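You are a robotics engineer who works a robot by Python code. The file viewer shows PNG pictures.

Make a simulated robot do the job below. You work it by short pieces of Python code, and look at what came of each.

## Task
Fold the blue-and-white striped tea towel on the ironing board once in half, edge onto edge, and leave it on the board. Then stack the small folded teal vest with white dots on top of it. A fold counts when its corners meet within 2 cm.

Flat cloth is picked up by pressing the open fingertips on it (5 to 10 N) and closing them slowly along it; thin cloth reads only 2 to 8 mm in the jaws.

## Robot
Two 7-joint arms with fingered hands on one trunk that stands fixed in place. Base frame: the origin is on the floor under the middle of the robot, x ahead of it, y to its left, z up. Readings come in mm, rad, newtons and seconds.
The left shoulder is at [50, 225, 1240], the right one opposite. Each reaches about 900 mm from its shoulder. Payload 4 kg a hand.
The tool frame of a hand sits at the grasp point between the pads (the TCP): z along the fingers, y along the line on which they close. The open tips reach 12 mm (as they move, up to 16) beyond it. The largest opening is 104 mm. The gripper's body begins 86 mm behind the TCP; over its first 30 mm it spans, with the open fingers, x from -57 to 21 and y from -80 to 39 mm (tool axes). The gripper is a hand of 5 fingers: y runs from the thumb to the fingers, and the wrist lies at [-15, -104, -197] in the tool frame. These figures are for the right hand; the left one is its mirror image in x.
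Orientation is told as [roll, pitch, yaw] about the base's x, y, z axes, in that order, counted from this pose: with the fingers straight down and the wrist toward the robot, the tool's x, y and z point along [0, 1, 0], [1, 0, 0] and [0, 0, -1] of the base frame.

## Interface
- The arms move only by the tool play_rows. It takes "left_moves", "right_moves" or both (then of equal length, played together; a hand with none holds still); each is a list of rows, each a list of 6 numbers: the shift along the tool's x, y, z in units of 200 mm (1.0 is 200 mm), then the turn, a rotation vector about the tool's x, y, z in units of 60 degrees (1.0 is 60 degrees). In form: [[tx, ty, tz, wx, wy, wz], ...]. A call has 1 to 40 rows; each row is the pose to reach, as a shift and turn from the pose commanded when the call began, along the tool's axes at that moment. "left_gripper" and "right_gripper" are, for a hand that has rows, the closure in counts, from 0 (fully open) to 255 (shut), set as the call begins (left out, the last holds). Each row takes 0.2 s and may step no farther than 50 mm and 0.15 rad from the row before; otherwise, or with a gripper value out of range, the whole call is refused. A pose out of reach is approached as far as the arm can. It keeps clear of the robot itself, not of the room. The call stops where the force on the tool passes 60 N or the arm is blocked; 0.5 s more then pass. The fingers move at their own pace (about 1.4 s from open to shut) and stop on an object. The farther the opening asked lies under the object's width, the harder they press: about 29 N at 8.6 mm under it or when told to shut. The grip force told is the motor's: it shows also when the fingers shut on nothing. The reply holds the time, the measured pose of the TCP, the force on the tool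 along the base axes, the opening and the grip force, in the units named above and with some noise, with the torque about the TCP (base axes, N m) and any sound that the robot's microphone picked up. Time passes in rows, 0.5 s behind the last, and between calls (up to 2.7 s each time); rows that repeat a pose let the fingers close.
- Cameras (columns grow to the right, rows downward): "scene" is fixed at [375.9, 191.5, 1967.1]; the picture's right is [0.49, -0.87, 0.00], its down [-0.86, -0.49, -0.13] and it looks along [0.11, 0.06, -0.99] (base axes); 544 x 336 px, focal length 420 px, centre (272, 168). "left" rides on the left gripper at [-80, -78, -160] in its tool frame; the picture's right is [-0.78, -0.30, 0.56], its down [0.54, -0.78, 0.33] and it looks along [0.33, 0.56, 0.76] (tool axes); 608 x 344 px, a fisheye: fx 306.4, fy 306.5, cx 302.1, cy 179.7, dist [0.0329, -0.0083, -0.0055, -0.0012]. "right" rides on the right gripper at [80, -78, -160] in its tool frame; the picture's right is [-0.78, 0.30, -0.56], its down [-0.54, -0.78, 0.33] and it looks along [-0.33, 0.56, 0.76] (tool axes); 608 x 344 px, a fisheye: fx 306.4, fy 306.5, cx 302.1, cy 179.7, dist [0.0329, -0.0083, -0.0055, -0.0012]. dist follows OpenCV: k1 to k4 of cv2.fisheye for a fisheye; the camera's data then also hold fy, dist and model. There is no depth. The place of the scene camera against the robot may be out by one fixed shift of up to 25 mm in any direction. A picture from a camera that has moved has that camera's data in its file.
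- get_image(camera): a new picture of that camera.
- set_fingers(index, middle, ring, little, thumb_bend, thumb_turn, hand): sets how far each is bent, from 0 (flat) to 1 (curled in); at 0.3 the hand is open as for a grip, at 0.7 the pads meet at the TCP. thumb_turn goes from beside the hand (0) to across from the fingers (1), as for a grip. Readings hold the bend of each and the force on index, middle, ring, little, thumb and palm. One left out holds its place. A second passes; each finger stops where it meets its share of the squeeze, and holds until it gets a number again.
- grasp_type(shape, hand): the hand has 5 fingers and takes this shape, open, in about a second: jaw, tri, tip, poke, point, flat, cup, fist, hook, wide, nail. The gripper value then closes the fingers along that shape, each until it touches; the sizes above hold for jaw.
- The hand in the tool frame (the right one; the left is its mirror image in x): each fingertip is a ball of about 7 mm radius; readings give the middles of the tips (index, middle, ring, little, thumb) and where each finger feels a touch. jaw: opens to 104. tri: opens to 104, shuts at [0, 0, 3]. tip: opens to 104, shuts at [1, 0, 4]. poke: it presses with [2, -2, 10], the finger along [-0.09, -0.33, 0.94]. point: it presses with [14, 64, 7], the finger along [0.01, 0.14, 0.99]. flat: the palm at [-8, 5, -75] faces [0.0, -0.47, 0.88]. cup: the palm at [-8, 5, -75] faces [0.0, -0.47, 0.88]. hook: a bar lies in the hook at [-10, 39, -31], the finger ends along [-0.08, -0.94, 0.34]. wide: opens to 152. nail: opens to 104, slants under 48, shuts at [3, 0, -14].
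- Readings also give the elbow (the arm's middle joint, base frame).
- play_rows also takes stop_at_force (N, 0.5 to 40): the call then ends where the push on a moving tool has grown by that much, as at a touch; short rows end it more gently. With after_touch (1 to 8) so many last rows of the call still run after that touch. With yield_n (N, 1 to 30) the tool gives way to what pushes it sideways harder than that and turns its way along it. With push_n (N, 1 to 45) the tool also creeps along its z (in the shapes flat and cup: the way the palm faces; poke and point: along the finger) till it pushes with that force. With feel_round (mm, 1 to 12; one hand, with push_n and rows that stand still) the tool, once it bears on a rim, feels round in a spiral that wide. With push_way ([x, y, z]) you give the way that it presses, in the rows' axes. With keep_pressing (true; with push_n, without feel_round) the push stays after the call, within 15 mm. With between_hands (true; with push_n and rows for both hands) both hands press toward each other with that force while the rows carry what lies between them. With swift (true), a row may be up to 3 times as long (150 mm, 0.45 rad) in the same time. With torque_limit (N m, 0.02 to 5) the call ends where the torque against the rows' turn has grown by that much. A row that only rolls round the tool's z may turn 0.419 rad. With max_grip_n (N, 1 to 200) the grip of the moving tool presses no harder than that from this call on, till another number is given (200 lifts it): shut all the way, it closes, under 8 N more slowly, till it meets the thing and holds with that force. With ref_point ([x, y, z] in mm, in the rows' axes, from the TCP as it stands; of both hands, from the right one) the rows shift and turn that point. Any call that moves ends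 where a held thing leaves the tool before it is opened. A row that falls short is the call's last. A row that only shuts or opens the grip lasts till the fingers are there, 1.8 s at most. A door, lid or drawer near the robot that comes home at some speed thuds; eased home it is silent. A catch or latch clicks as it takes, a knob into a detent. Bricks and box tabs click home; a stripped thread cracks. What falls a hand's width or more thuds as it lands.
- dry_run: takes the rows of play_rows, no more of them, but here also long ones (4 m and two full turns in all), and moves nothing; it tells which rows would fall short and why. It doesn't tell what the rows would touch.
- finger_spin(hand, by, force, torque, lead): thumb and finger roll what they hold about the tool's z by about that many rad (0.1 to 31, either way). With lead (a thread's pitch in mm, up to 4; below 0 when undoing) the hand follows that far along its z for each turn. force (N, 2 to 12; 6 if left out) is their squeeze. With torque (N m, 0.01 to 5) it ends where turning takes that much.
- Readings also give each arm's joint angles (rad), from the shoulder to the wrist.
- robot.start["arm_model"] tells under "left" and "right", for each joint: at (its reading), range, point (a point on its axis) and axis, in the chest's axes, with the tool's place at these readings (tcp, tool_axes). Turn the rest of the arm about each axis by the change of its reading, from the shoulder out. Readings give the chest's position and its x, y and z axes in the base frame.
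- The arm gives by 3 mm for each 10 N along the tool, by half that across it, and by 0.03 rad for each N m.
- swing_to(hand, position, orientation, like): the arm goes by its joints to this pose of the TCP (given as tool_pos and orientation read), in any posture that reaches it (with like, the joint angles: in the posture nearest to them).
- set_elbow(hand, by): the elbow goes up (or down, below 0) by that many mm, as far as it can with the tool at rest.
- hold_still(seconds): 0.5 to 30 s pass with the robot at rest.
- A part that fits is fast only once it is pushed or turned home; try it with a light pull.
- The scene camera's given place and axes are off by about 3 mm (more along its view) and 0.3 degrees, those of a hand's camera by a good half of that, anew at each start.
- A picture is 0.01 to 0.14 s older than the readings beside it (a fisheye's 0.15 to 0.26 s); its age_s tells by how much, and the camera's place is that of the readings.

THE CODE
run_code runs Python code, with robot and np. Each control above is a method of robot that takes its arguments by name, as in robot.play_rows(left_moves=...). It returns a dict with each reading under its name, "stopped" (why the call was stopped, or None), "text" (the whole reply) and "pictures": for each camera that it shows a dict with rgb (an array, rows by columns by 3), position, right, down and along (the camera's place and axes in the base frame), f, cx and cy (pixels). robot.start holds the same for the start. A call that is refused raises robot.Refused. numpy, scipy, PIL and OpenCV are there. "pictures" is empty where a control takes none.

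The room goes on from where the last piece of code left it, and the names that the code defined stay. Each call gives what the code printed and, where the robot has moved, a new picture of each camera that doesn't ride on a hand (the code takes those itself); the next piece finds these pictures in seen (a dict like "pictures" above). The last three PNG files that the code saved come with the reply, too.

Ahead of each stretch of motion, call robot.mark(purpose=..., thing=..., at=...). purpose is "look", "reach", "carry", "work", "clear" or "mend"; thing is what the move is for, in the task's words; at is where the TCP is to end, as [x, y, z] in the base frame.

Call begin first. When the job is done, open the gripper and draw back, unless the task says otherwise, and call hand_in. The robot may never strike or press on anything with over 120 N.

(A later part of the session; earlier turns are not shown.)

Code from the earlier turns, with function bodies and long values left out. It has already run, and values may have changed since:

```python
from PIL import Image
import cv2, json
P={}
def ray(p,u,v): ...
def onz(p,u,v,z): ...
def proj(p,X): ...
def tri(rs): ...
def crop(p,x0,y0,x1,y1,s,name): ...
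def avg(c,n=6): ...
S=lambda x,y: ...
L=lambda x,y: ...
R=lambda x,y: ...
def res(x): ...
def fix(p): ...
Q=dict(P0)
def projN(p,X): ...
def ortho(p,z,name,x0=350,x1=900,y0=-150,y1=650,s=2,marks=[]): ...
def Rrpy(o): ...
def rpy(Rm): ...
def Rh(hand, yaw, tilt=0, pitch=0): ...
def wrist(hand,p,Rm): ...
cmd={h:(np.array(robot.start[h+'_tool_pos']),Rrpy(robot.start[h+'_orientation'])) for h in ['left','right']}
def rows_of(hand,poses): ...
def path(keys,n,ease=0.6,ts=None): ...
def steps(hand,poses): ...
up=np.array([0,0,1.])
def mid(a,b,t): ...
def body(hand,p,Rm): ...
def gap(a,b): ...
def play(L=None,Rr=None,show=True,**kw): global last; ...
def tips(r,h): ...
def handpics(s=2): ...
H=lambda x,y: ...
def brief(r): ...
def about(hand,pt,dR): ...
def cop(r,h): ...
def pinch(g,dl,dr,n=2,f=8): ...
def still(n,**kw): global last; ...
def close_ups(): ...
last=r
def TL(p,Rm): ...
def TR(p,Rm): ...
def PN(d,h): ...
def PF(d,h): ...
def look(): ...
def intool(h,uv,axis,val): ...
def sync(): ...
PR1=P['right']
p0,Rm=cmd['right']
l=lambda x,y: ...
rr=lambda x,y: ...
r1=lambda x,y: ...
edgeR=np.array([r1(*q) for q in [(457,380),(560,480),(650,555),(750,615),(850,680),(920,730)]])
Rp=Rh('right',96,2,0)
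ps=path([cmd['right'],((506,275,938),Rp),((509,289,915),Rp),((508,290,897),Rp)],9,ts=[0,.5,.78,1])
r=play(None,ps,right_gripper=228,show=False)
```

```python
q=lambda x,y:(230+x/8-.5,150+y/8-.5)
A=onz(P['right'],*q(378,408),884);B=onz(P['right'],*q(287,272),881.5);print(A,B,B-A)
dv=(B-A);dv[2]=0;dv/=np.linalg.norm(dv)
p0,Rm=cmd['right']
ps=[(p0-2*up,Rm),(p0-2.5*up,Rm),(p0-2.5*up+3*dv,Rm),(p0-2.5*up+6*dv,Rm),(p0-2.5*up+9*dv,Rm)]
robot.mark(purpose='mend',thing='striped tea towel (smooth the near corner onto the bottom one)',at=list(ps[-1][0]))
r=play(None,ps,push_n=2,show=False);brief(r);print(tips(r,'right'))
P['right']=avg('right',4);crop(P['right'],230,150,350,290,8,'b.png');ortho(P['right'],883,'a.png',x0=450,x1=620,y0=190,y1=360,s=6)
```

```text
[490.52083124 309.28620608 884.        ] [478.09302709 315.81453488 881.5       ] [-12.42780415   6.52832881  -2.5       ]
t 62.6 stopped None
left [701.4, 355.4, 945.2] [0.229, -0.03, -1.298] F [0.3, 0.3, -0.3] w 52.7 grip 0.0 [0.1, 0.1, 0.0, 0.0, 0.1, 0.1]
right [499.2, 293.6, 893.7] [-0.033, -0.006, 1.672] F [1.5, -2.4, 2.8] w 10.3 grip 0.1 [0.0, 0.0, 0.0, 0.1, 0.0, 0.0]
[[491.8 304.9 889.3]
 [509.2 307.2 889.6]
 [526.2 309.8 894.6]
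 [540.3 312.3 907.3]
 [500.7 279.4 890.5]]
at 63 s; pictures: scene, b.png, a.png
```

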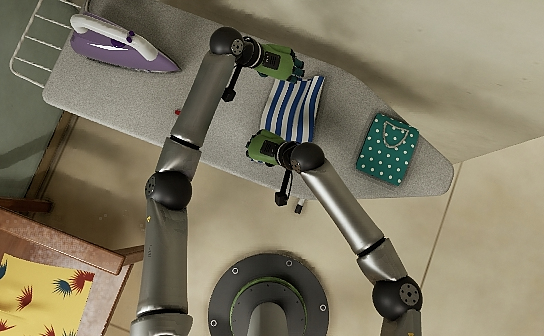

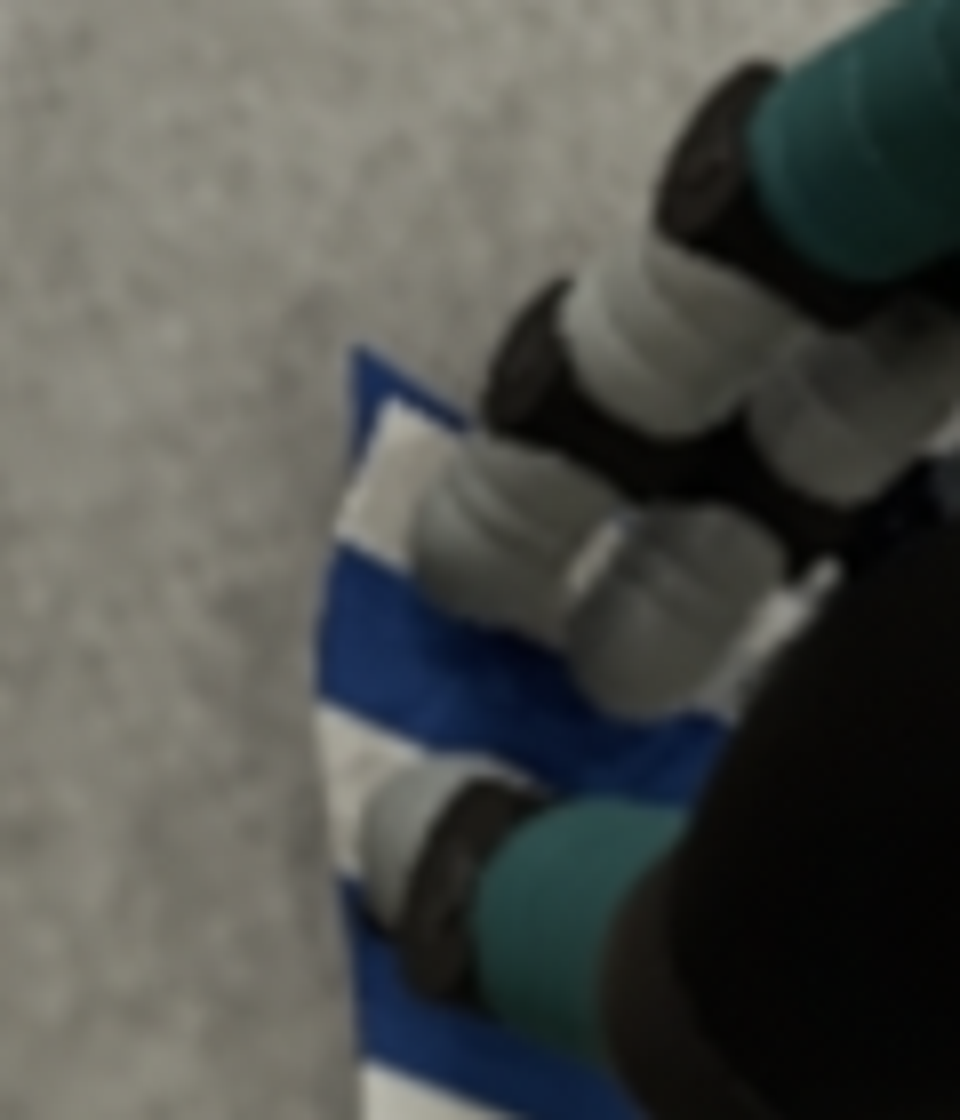

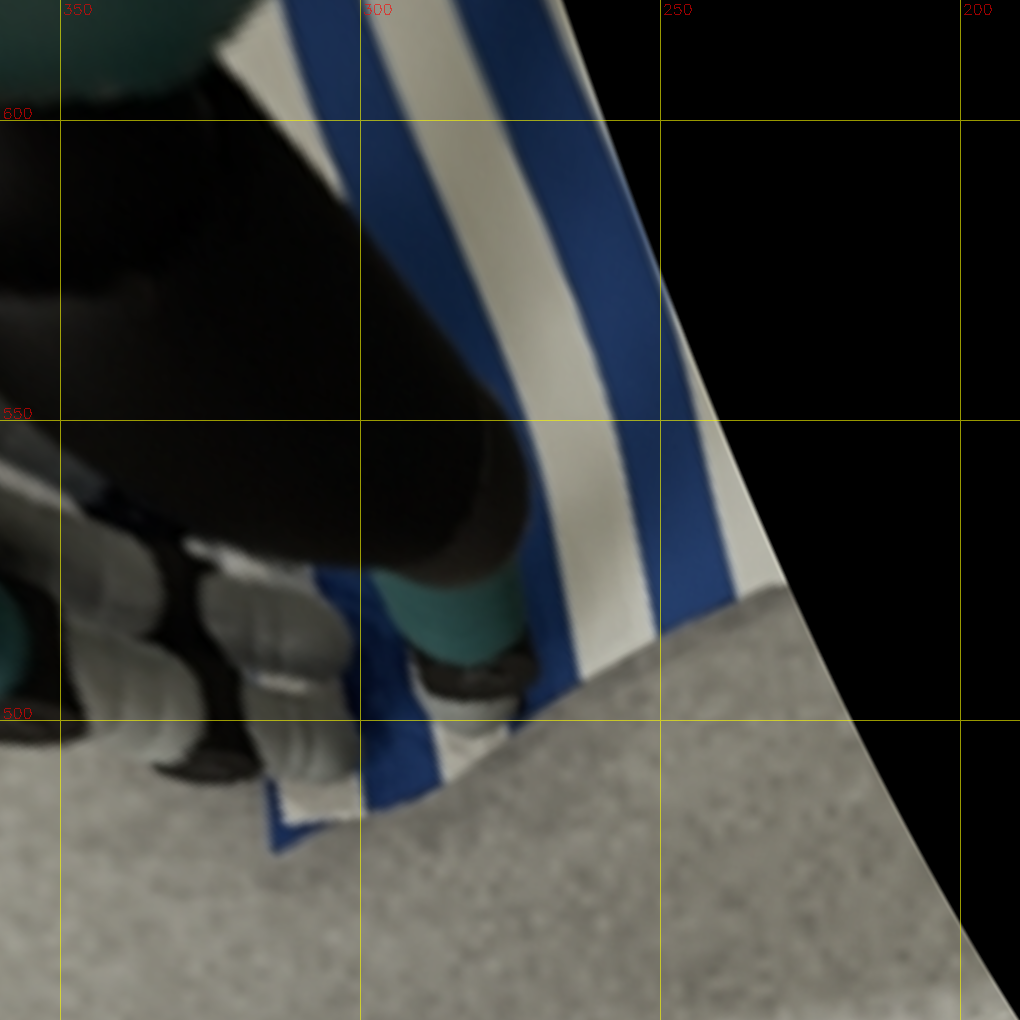

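```python
p0,Rm=cmd['right']
ps=path([cmd['right'],(p0+[0,-3,28],Rm),((492,215,966),Rh('right',92,4,0))],7)
robot.mark(purpose='clear',thing='striped tea towel (draw back from the fold)',at=list(ps[-1][0]))
r=play(None,ps,show=False);brief(r);look()
P['left']=avg('left',6);P['right']=avg('right',6)
ortho(P['left'],883,'b.png',x0=460,x1=800,y0=170,y1=420,s=4)
u=proj(P['right'],[495,305,885]);x,y=int(u[0]),int(u[1]);crop(P['right'],x-45,y-45,x+45,y+45,11,'c.png');print(x-45,y-45)
```

```text
t 64.5 stopped None
left [701.4, 355.5, 945.1] [0.229, -0.03, -1.298] F [-0.3, -0.7, 0.1] w 52.7 grip 0.0 [0.0, 0.0, 0.0, 0.0, 0.1, 0.1]
right [492.2, 213.7, 965.3] [-0.068, -0.002, 1.609] F [0.4, -0.1, 0.7] w 12.1 grip 0.1 [0.1, 0.0, 0.1, 0.0, 0.1, 0.0]
236 126
at 65 s; pictures: scene, a.png, b.png, c.png
```

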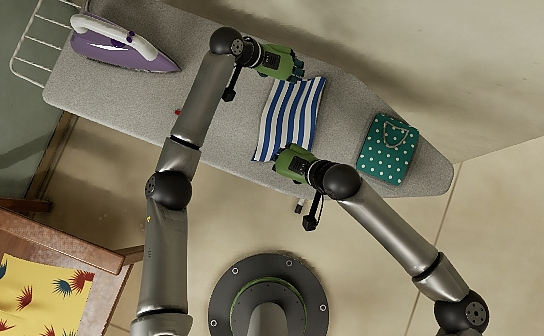

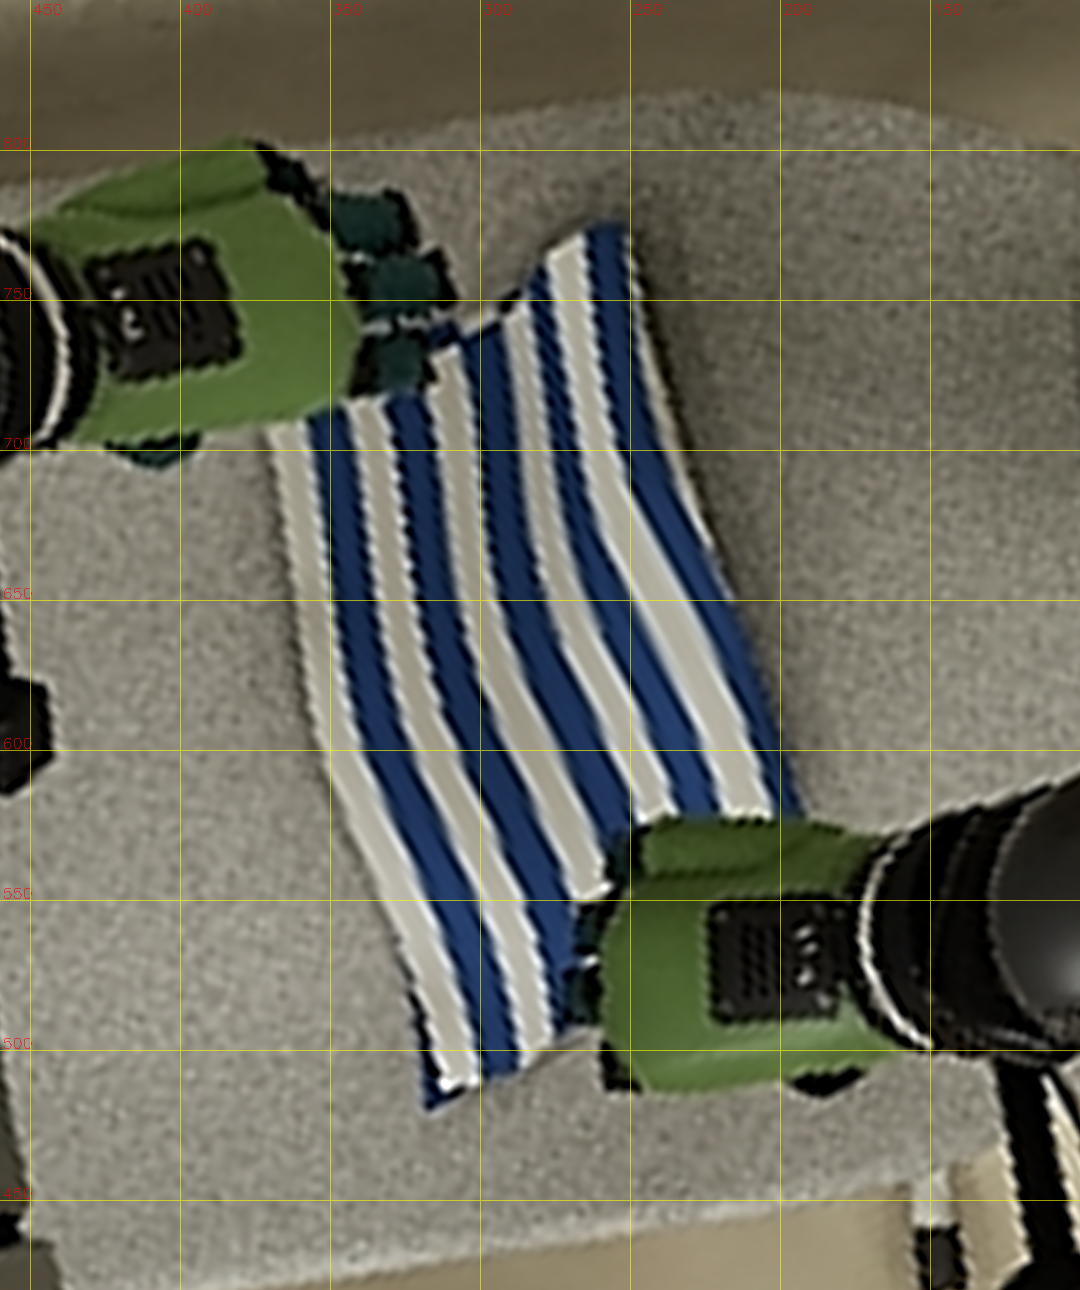

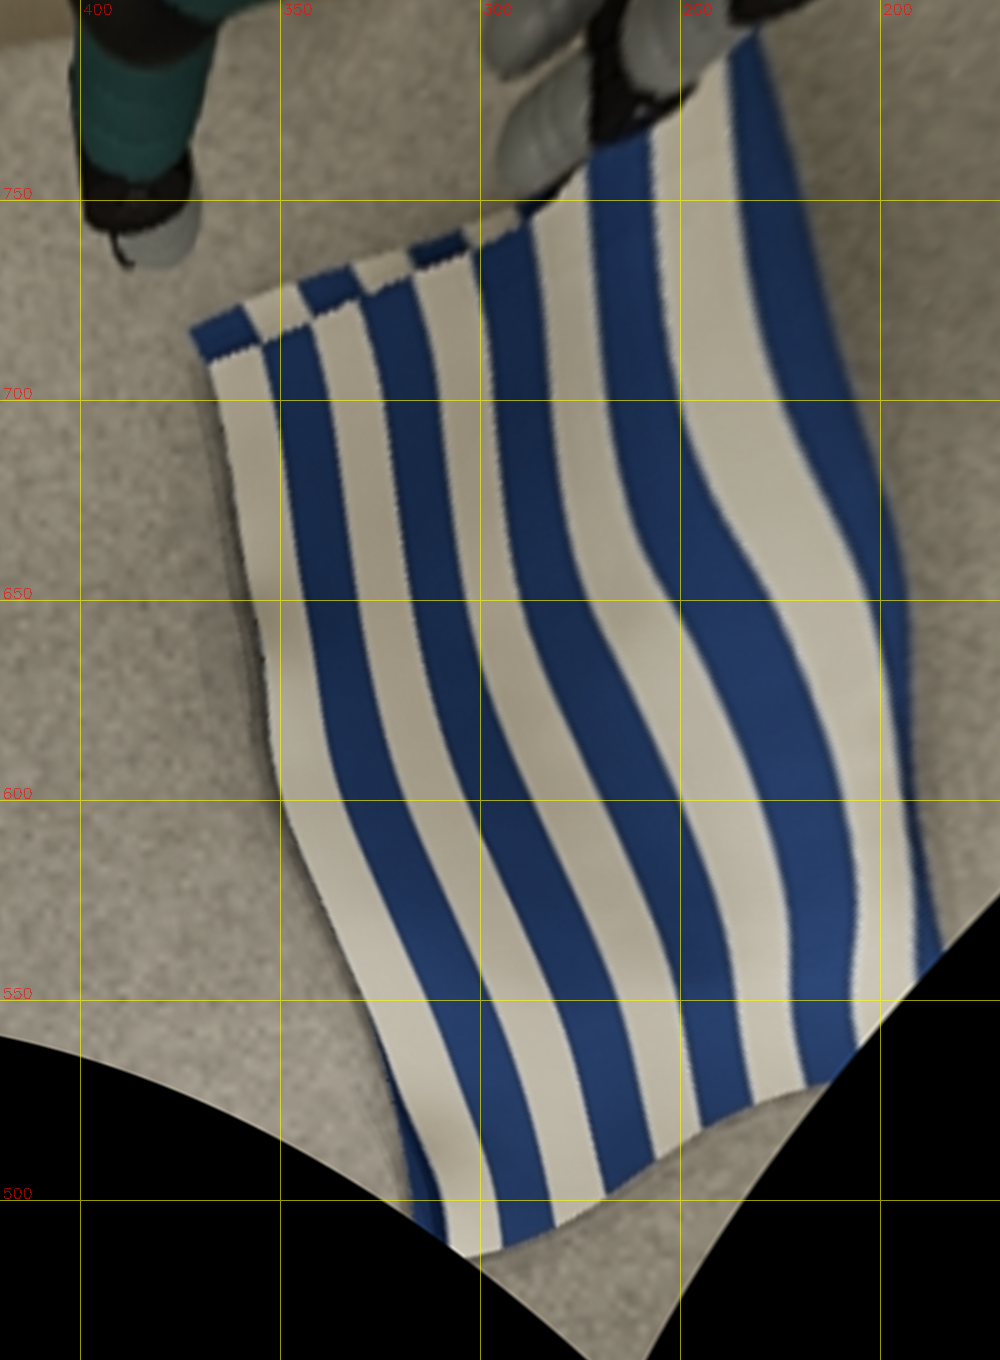

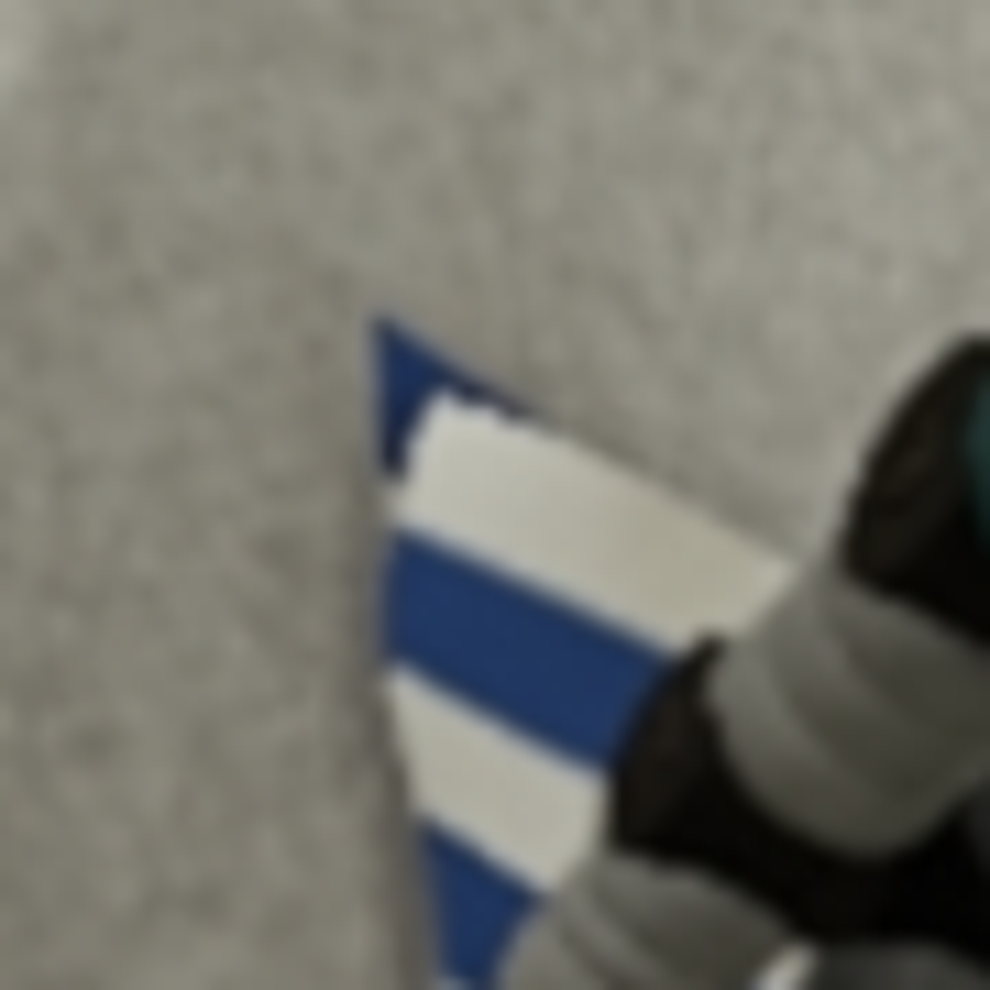

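```python
def vest_rect(p,z,x0=560,x1=820,y0=-100,y1=130,s=3):
    raw=ortho(p,z,None,x0=x0,x1=x1,y0=y0,y1=y1,s=s).astype(int)
    m=((raw[...,1]>raw[...,0]*1.5)&(raw[...,1]>raw[...,2]*1.02)&(raw[...,1]>45)).astype(np.uint8)
    m=cv2.morphologyEx(m,cv2.MORPH_OPEN,np.ones((5,5),np.uint8))
    cs,_=cv2.findContours(m,cv2.RETR_EXTERNAL,cv2.CHAIN_APPROX_NONE);c=max(cs,key=cv2.contourArea)[:,0]
    W=np.c_[x1-(c[:,1]+.5)/s,y1-(c[:,0]+.5)/s].astype(np.float32)
    rect=cv2.minAreaRect(W);return np.round(rect[0],1),np.round(rect[1],1),round(rect[2],1),cv2.boxPoints(rect).round()
print(vest_rect(P['scene'],894));print(vest_rect(Q['right'],894))
ortho(P['scene'],894,'a.png',x0=560,x1=820,y0=-100,y1=130,s=4)
ortho(Q['right'],894,'b.png',x0=560,x1=820,y0=-100,y1=130,s=4)
RV=Rh('left',-84,2,0);HV=(np.array([684,16,940.]),RV)
toV=path([cmd['left'],((695,190,975),mid(cmd['left'][1],RV,.5)),HV],14)
park=path([cmd['right'],((465,40,1000),Rh('right',62)),((460,-140,1010),Rh('right',32))],14)
d=robot.dry_run(left_moves=rows_of('left',toV+[(HV[0]-50*up,RV),(HV[0],RV),((630,278,950),Rh('left',-75,0,0)),((630,278,900),Rh('left',-75,0,0))]),right_moves=rows_of('right',park+[park[-1]]*4))
print(d['text'].split('left fingertips')[0],[gap(a,b) for a,b in zip(toV,park)],steps('left',toV),steps('right',park))
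```

```text
(array([681.2,  18. ]), array([162.3, 128.5]), 6.3, array([[594.,  73.],
       [608., -55.],
       [769., -37.],
       [755.,  91.]], dtype=float32))
(array([680.3,  16.9]), array([160.2, 125.9]), 6.7, array([[593.,  70.],
       [608., -55.],
       [767., -36.],
       [753.,  89.]], dtype=float32))
every row is in reach
 [132, 136, 139, 142, 146, 150, 154, 158, 162, 166, 169, 173, 174, 175] (np.float64(31.7), 0.024) (np.float64(33.2), 0.098)
at 65 s; pictures: scene, a.png, b.png
```

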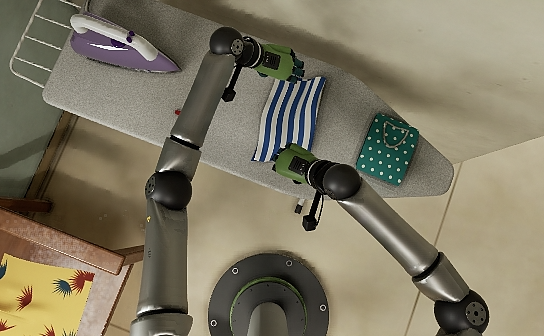

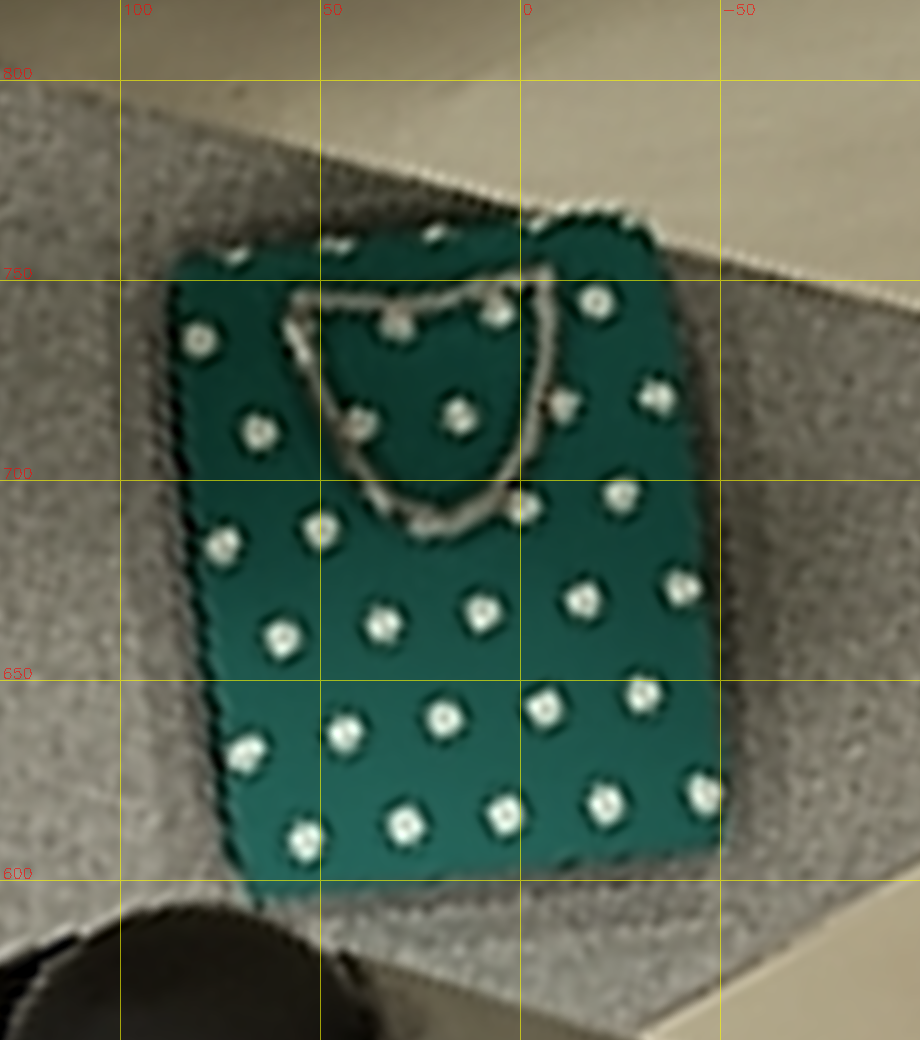

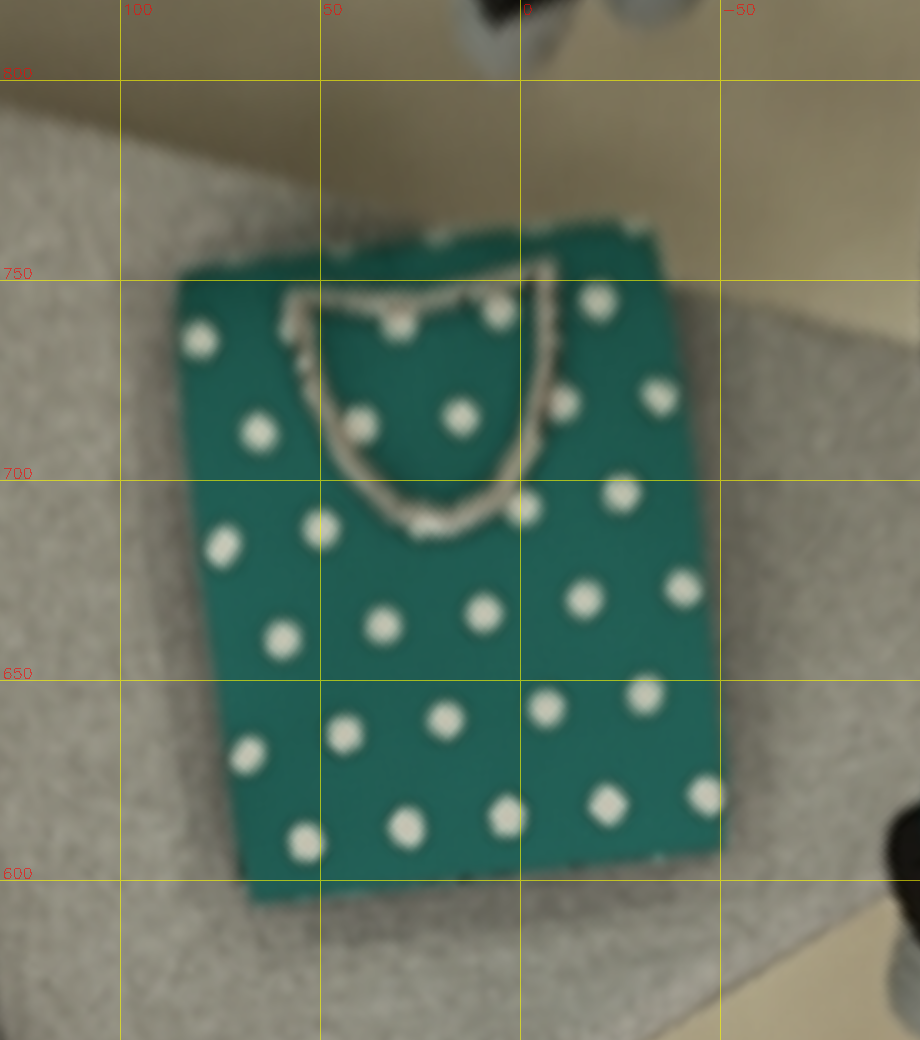

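```python
RV=Rh('left',-83.5,1,0);HV=(np.array([679,17,925.]),RV)
robot.mark(purpose='reach',thing='folded teal vest',at=list(HV[0]))
r=robot.grasp_type(shape='wide',hand='left');print(r['left_width'],r['left_fingertips'])
toV=path([cmd['left'],((693,170,972),mid(cmd['left'][1],RV,.55)),((682,45,950),RV),HV],15,ts=[0,.48,.84,1])
park=path([cmd['right'],((465,40,1000),Rh('right',62)),((460,-140,1010),Rh('right',32))],15)
r=play(toV,park,left_gripper=17,right_gripper=0,show=False);brief(r);print(r['left_fingertips'],tips(r,'left'))
handpics()
ortho(P['left'],894,'a.png',x0=560,x1=820,y0=-100,y1=130,s=4,marks=tips(r,'left'))
```

```text
150.6 [[-6.2, 81.2, -14.2], [11.3, 80.7, -11.9], [26.7, 78.6, -12.9], [45.5, 72.9, -32.3], [1.2, -83.0, -14.1]]
t 68.9 stopped None
left [679.5, 16.4, 924.4] [0.021, 0.003, -1.456] F [-0.6, -0.2, 0.2] w 140.7 grip 0.0 [0.0, 0.0, 0.0, 0.1, 0.1, 0.0]
right [459.5, -142.5, 1009.6] [0.004, 0.0, 0.561] F [0.6, 0.1, 0.6] w 98.6 grip 0.1 [0.0, 0.0, 0.1, 0.0, 0.1, 0.0]
[[-5.7, 78.1, -9.2], [11.1, 77.1, -8.7], [26.7, 78.6, -12.9], [44.7, 74.2, -33.0], [-0.7, -78.6, -10.0]] [[682.6 -61.9 933.2]
 [699.2 -59.  933.1]
 [714.8 -58.7 937.6]
 [731.7 -52.4 958.1]
 [669.6  94.3 934.6]]
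at 69 s; pictures: scene, left.png, right.png, a.png
```

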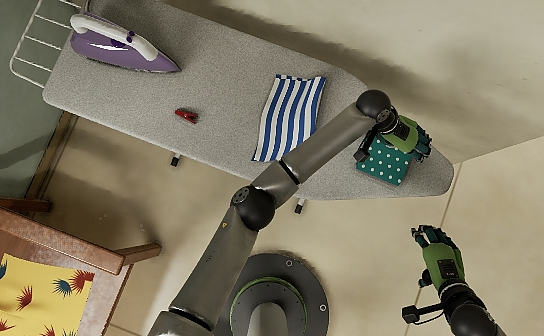

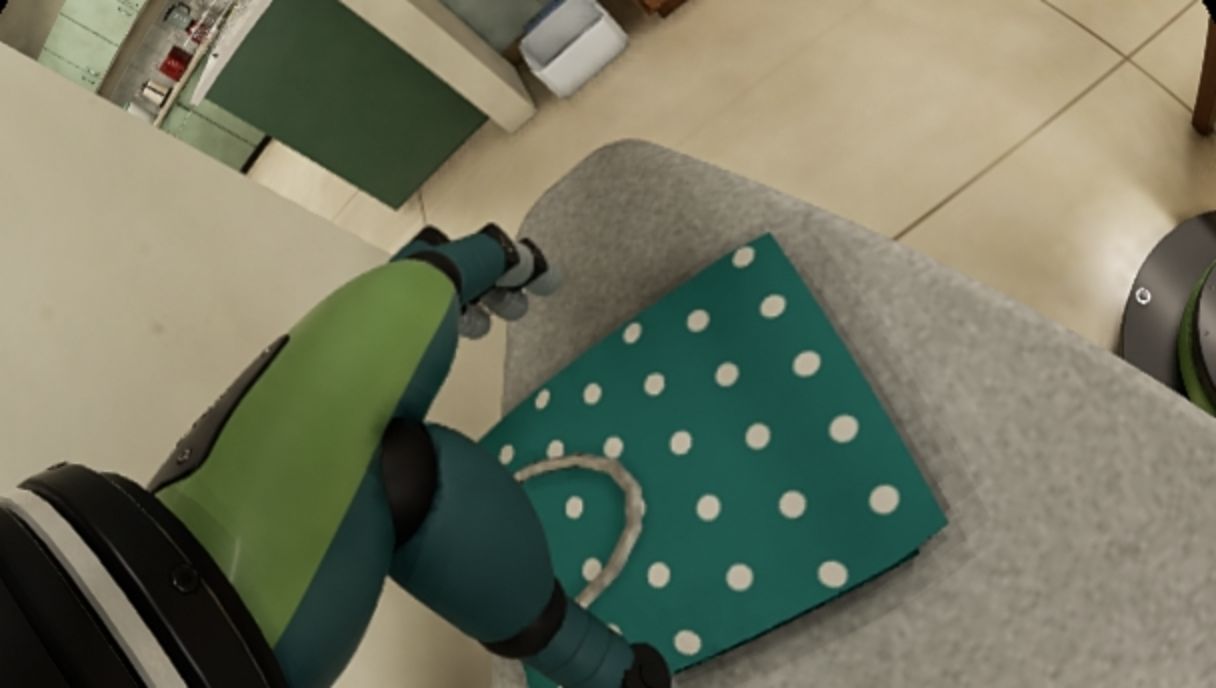

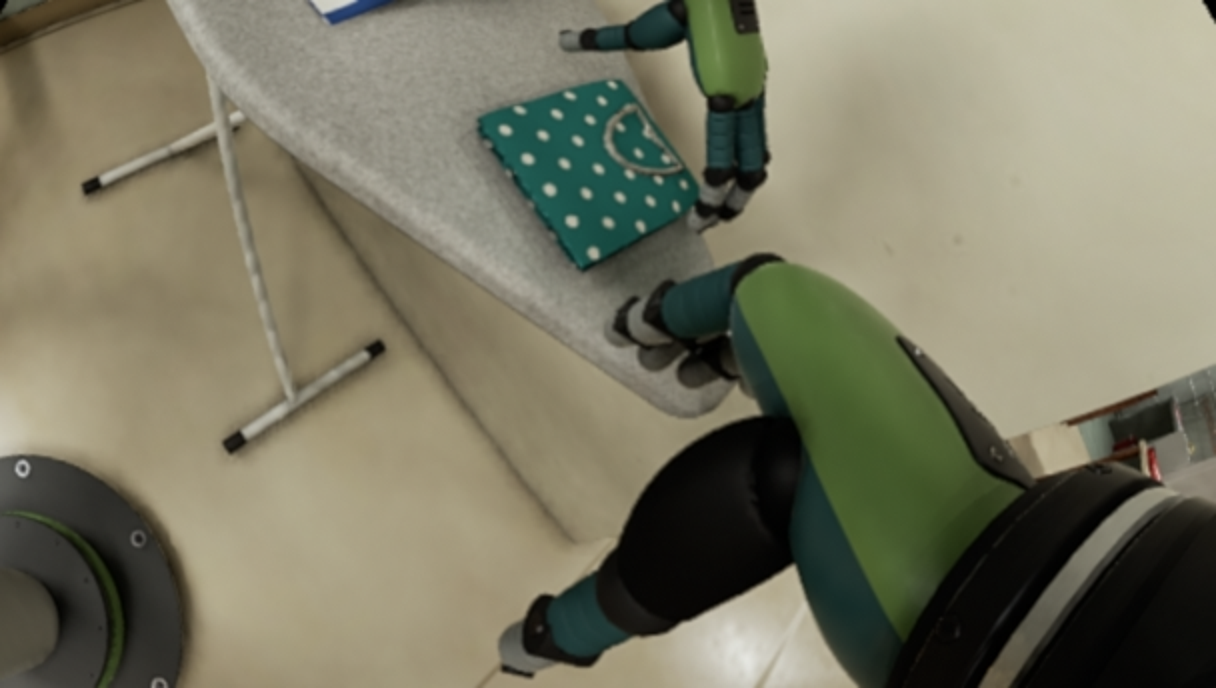

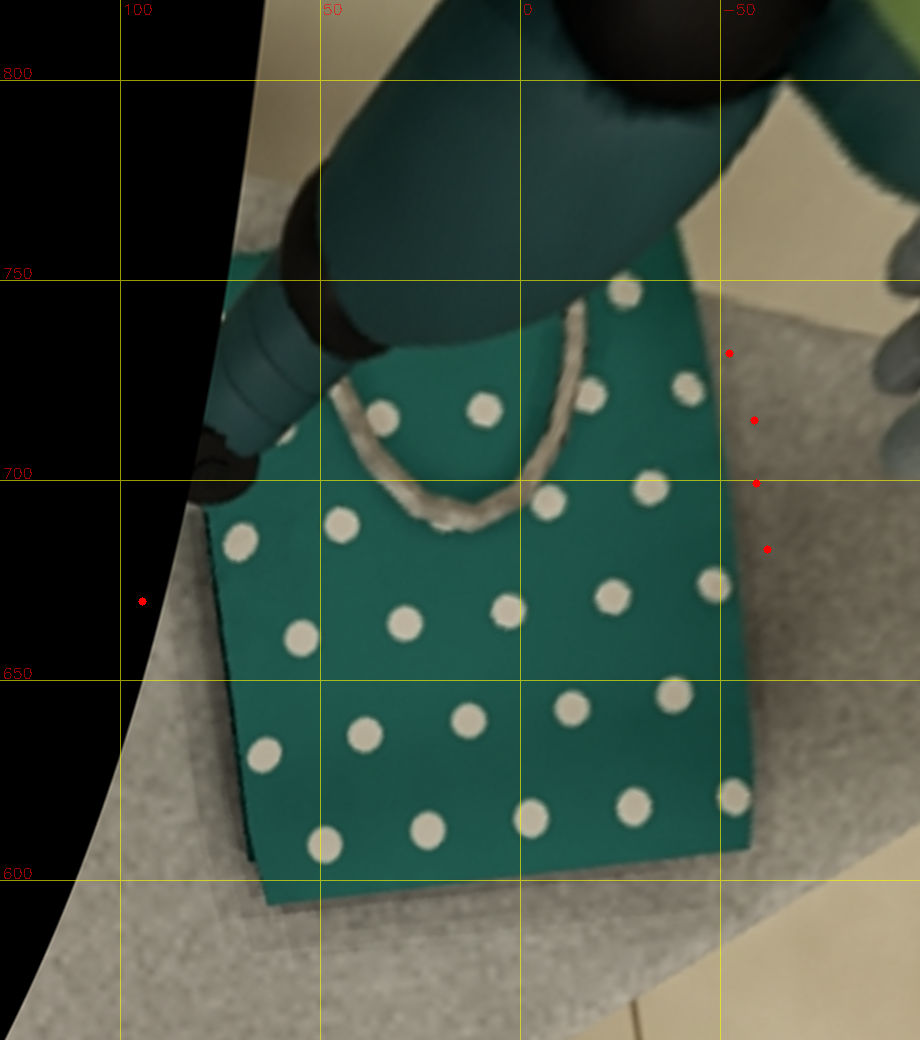

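```python
def refine(p,uv,rad=5):
    g=p['rgb'].astype(float);u,v=uv
    for i in range(4):
        x0,y0=int(round(u)),int(round(v));w=g[y0-rad:y0+rad+1,x0-rad:x0+rad+1,0];w=np.clip(w-(w.min()+w.max())/2,0,None)
        yy,xx=np.mgrid[y0-rad:y0+rad+1,x0-rad:x0+rad+1];u,v=(w*xx).sum()/w.sum(),(w*yy).sum()/w.sum()
    return u,v
dots={'a':((609,53),(884,499),(505,130)),'b':((621,-47),(743,257),(593,253)),'c':((660,59),(833,574),(551,101)),'d':((673,-41),(631,332),(641,224)),'e':((663,34),(758,436),None)}
for k,(w,ul,ur) in dots.items():
    if ur is None: continue
    ul=refine(P['left'],H(*ul),9);ur=refine(P['right'],H(*ur),3);u0=refine(Q['right'],proj(Q['right'],[*w,894]),4);us=refine(Q['scene'],proj(Q['scene'],[*w,894]),2)
    X,e=tri([ray(P['left'],*ul),ray(P['right'],*ur),ray(Q['right'],*u0)]);print(k,X.round(1),e,'scene',onz(Q['scene'],*us,X[2]).round(1),'left',onz(P['left'],*ul,X[2]).round(1))
t=tips(last,'left')
im=cv2.resize(P['right']['rgb'][0:150,220:400],None,fx=6,fy=6,interpolation=cv2.INTER_CUBIC)
for q_ in t:
    u=proj(P['right'],q_);cv2.circle(im,(int((u[0]+.5-220)*6),int((u[1]+.5)*6)),4,(255,0,0),-1)
Image.fromarray(im).save('a.png')
```

```text
a [607.6  51.4 899.5] [1.8, 0.3, 1.8] scene [608.4  54.  899.5] left [608.1  49.7 899.5]
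b [618.1 -47.3 901.6] [2.4, 1.3, 2.2] scene [619.6 -44.7 901.6] left [619.1 -50.  901.6]
c [630.9  62.3 929.5] [9.3, 2.6, 10.7] scene [650.6  63.7 929.5] left [622.8  67.4 929.5]
d [669.  -41.  901.8] [1.8, 0.9, 1.9] scene [668.8 -40.  901.8] left [670.1 -43.  901.8]
at 69 s; pictures: a.png
```

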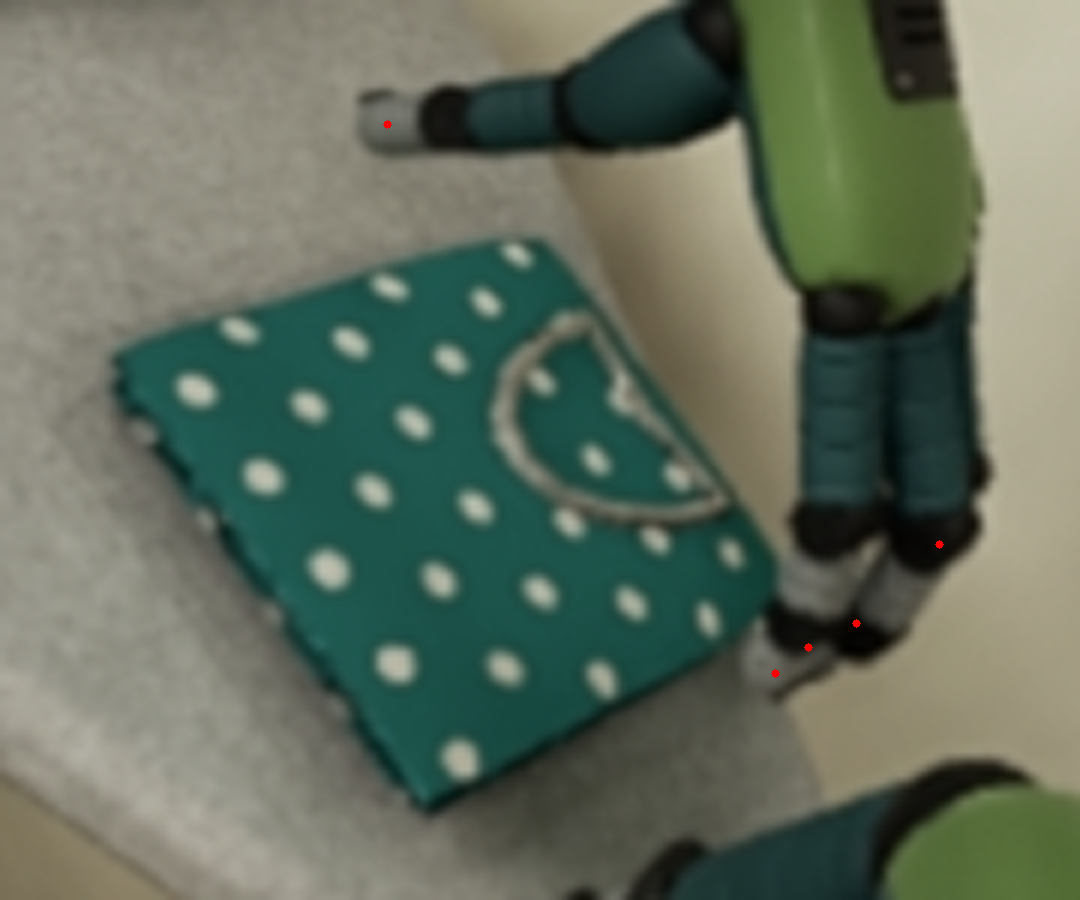

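```python
GV=(np.array([676,15,889.5]),Rh('left',-83.5,0,0.3))
robot.mark(purpose='reach',thing='folded teal vest',at=list(GV[0]))
r=play(path([cmd['left'],GV],6),None,stop_at_force=4,show=False);brief(r)
if not r['stopped']:
    r=play([GV]*3,None,left_gripper=66,max_grip_n=6,show=False);brief(r);print(r['left_fingertips'],r.get('left_touch'))
handpics();crop(P['right'],220,0,400,150,6,'a.png')
```

```text
t 70.8 stopped None
left [676.0, 14.6, 888.5] [0.003, -0.003, -1.457] F [-0.1, -0.6, 0.2] w 140.7 grip 0.1 [0.0, 0.0, 0.0, 0.0, 0.1, 0.0]
right [459.6, -142.8, 1009.8] [0.002, 0.0, 0.561] F [-0.7, -0.4, -0.1] w 98.6 grip 0.0 [0.1, 0.0, 0.1, 0.0, 0.0, 0.1]
t 72.1 stopped None
left [677.8, 16.0, 888.8] [0.005, -0.004, -1.457] F [0.6, 0.1, 2.0] w 121.3 grip 6.3 [4.9, 0.0, 0.6, 0.0, 4.9, 0.0]
right [459.5, -142.8, 1009.8] [0.002, 0.0, 0.561] F [-0.3, 0.5, -0.3] w 98.6 grip 0.1 [0.0, 0.0, 0.1, 0.0, 0.0, 0.0]
[[-5.8, 68.6, -1.9], [10.7, 66.2, -0.4], [27.1, 66.2, -3.1], [43.1, 58.7, -19.3], [0.0, -67.5, -4.6]] [[-7.4, 61.1, -9.6], None, [26.5, 60.4, -9.2], None, [0.0, -61.4, -11.9]]
at 72 s; pictures: scene, left.png, right.png, a.png
```

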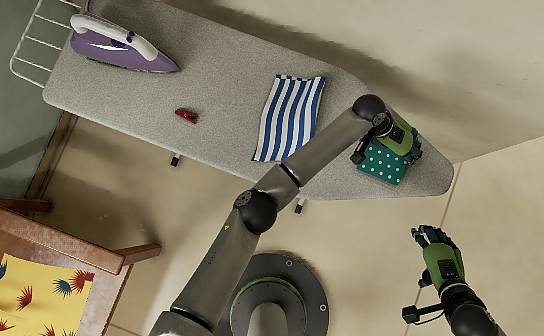

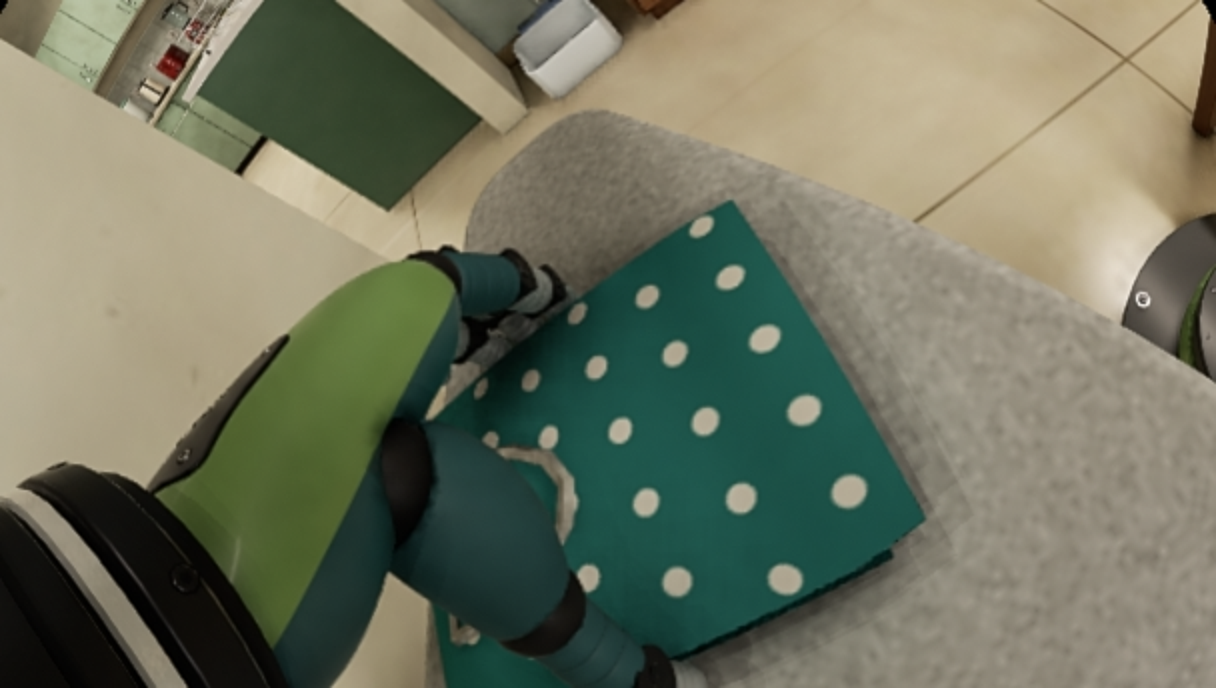

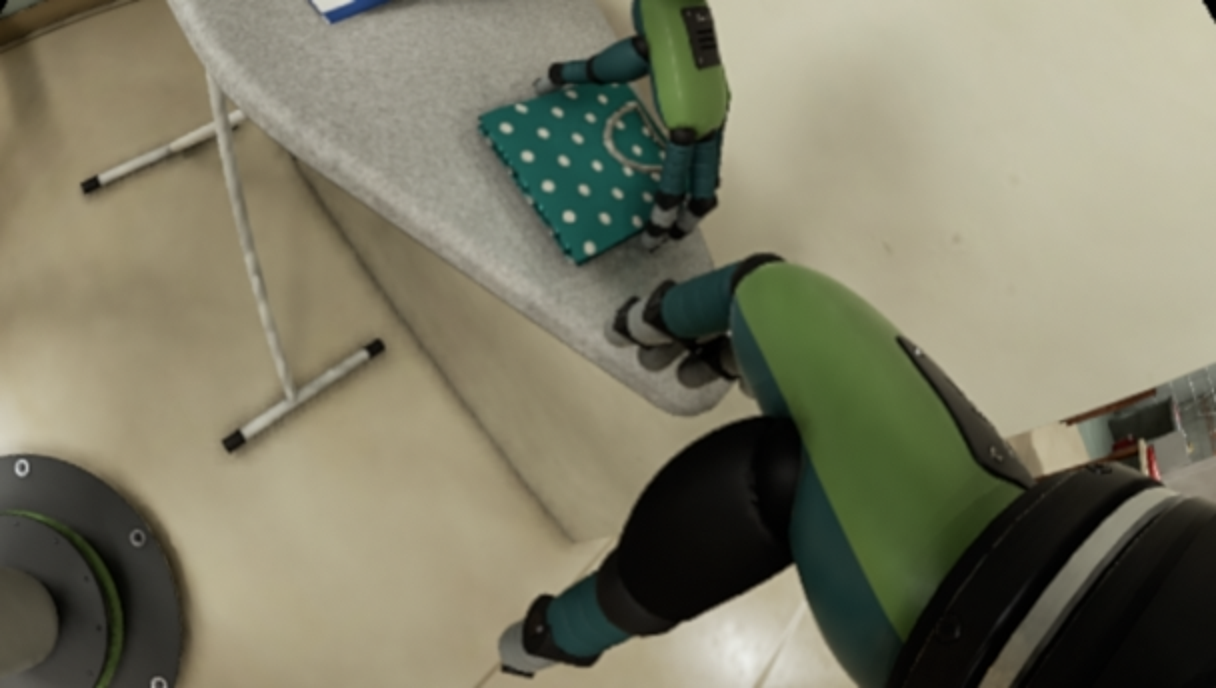

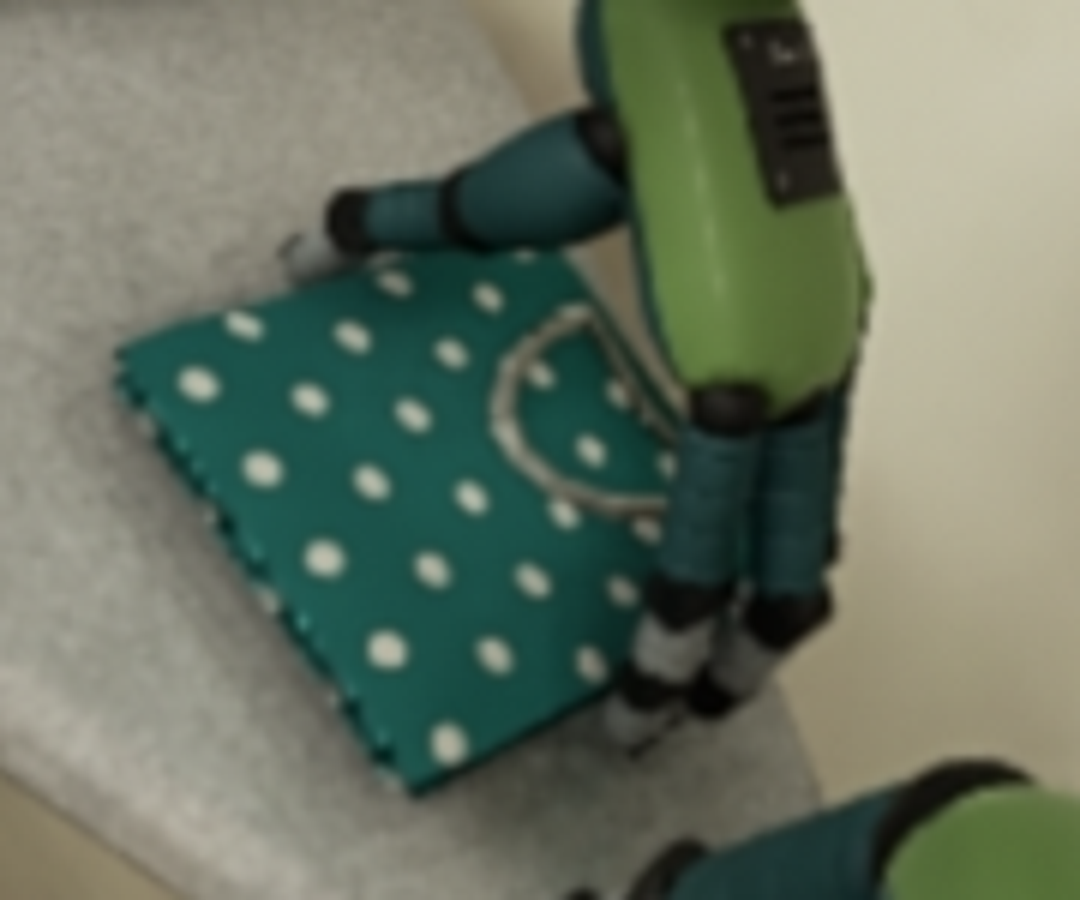

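```python
p0,Rm=cmd['left']
ps=path([cmd['left'],(p0+[0,3,22],Rm),(p0+[-5,25,55],Rh('left',-82.5,0,0.3))],7)
robot.mark(purpose='carry',thing='folded teal vest',at=list(ps[-1][0]))
r=play(ps,None,max_grip_n=8,show=False);brief(r);print(r['left_fingertips'],r.get('left_touch'))
handpics();crop(P['right'],200,0,380,150,6,'a.png')
```

```text
t 74.0 stopped None
left [671.0, 40.3, 943.5] [0.001, -0.007, -1.437] F [-0.3, 0.8, -0.8] w 112.7 grip 3.3 [2.3, 0.1, 0.0, 0.0, 2.5, 0.0]
right [459.6, -142.9, 1009.8] [0.002, 0.0, 0.561] F [-0.5, 0.3, 1.2] w 98.6 grip 0.1 [0.1, 0.0, 0.1, 0.0, 0.1, 0.0]
[[-5.9, 60.4, 2.2], [11.6, 60.0, 3.4], [26.8, 62.8, -2.0], [42.8, 50.1, -16.1], [0.0, -62.3, -0.2]] [[-6.1, 53.4, -1.7], None, None, None, [-0.3, -55.9, -11.0]]
at 74 s; pictures: scene, left.png, right.png, a.png
```

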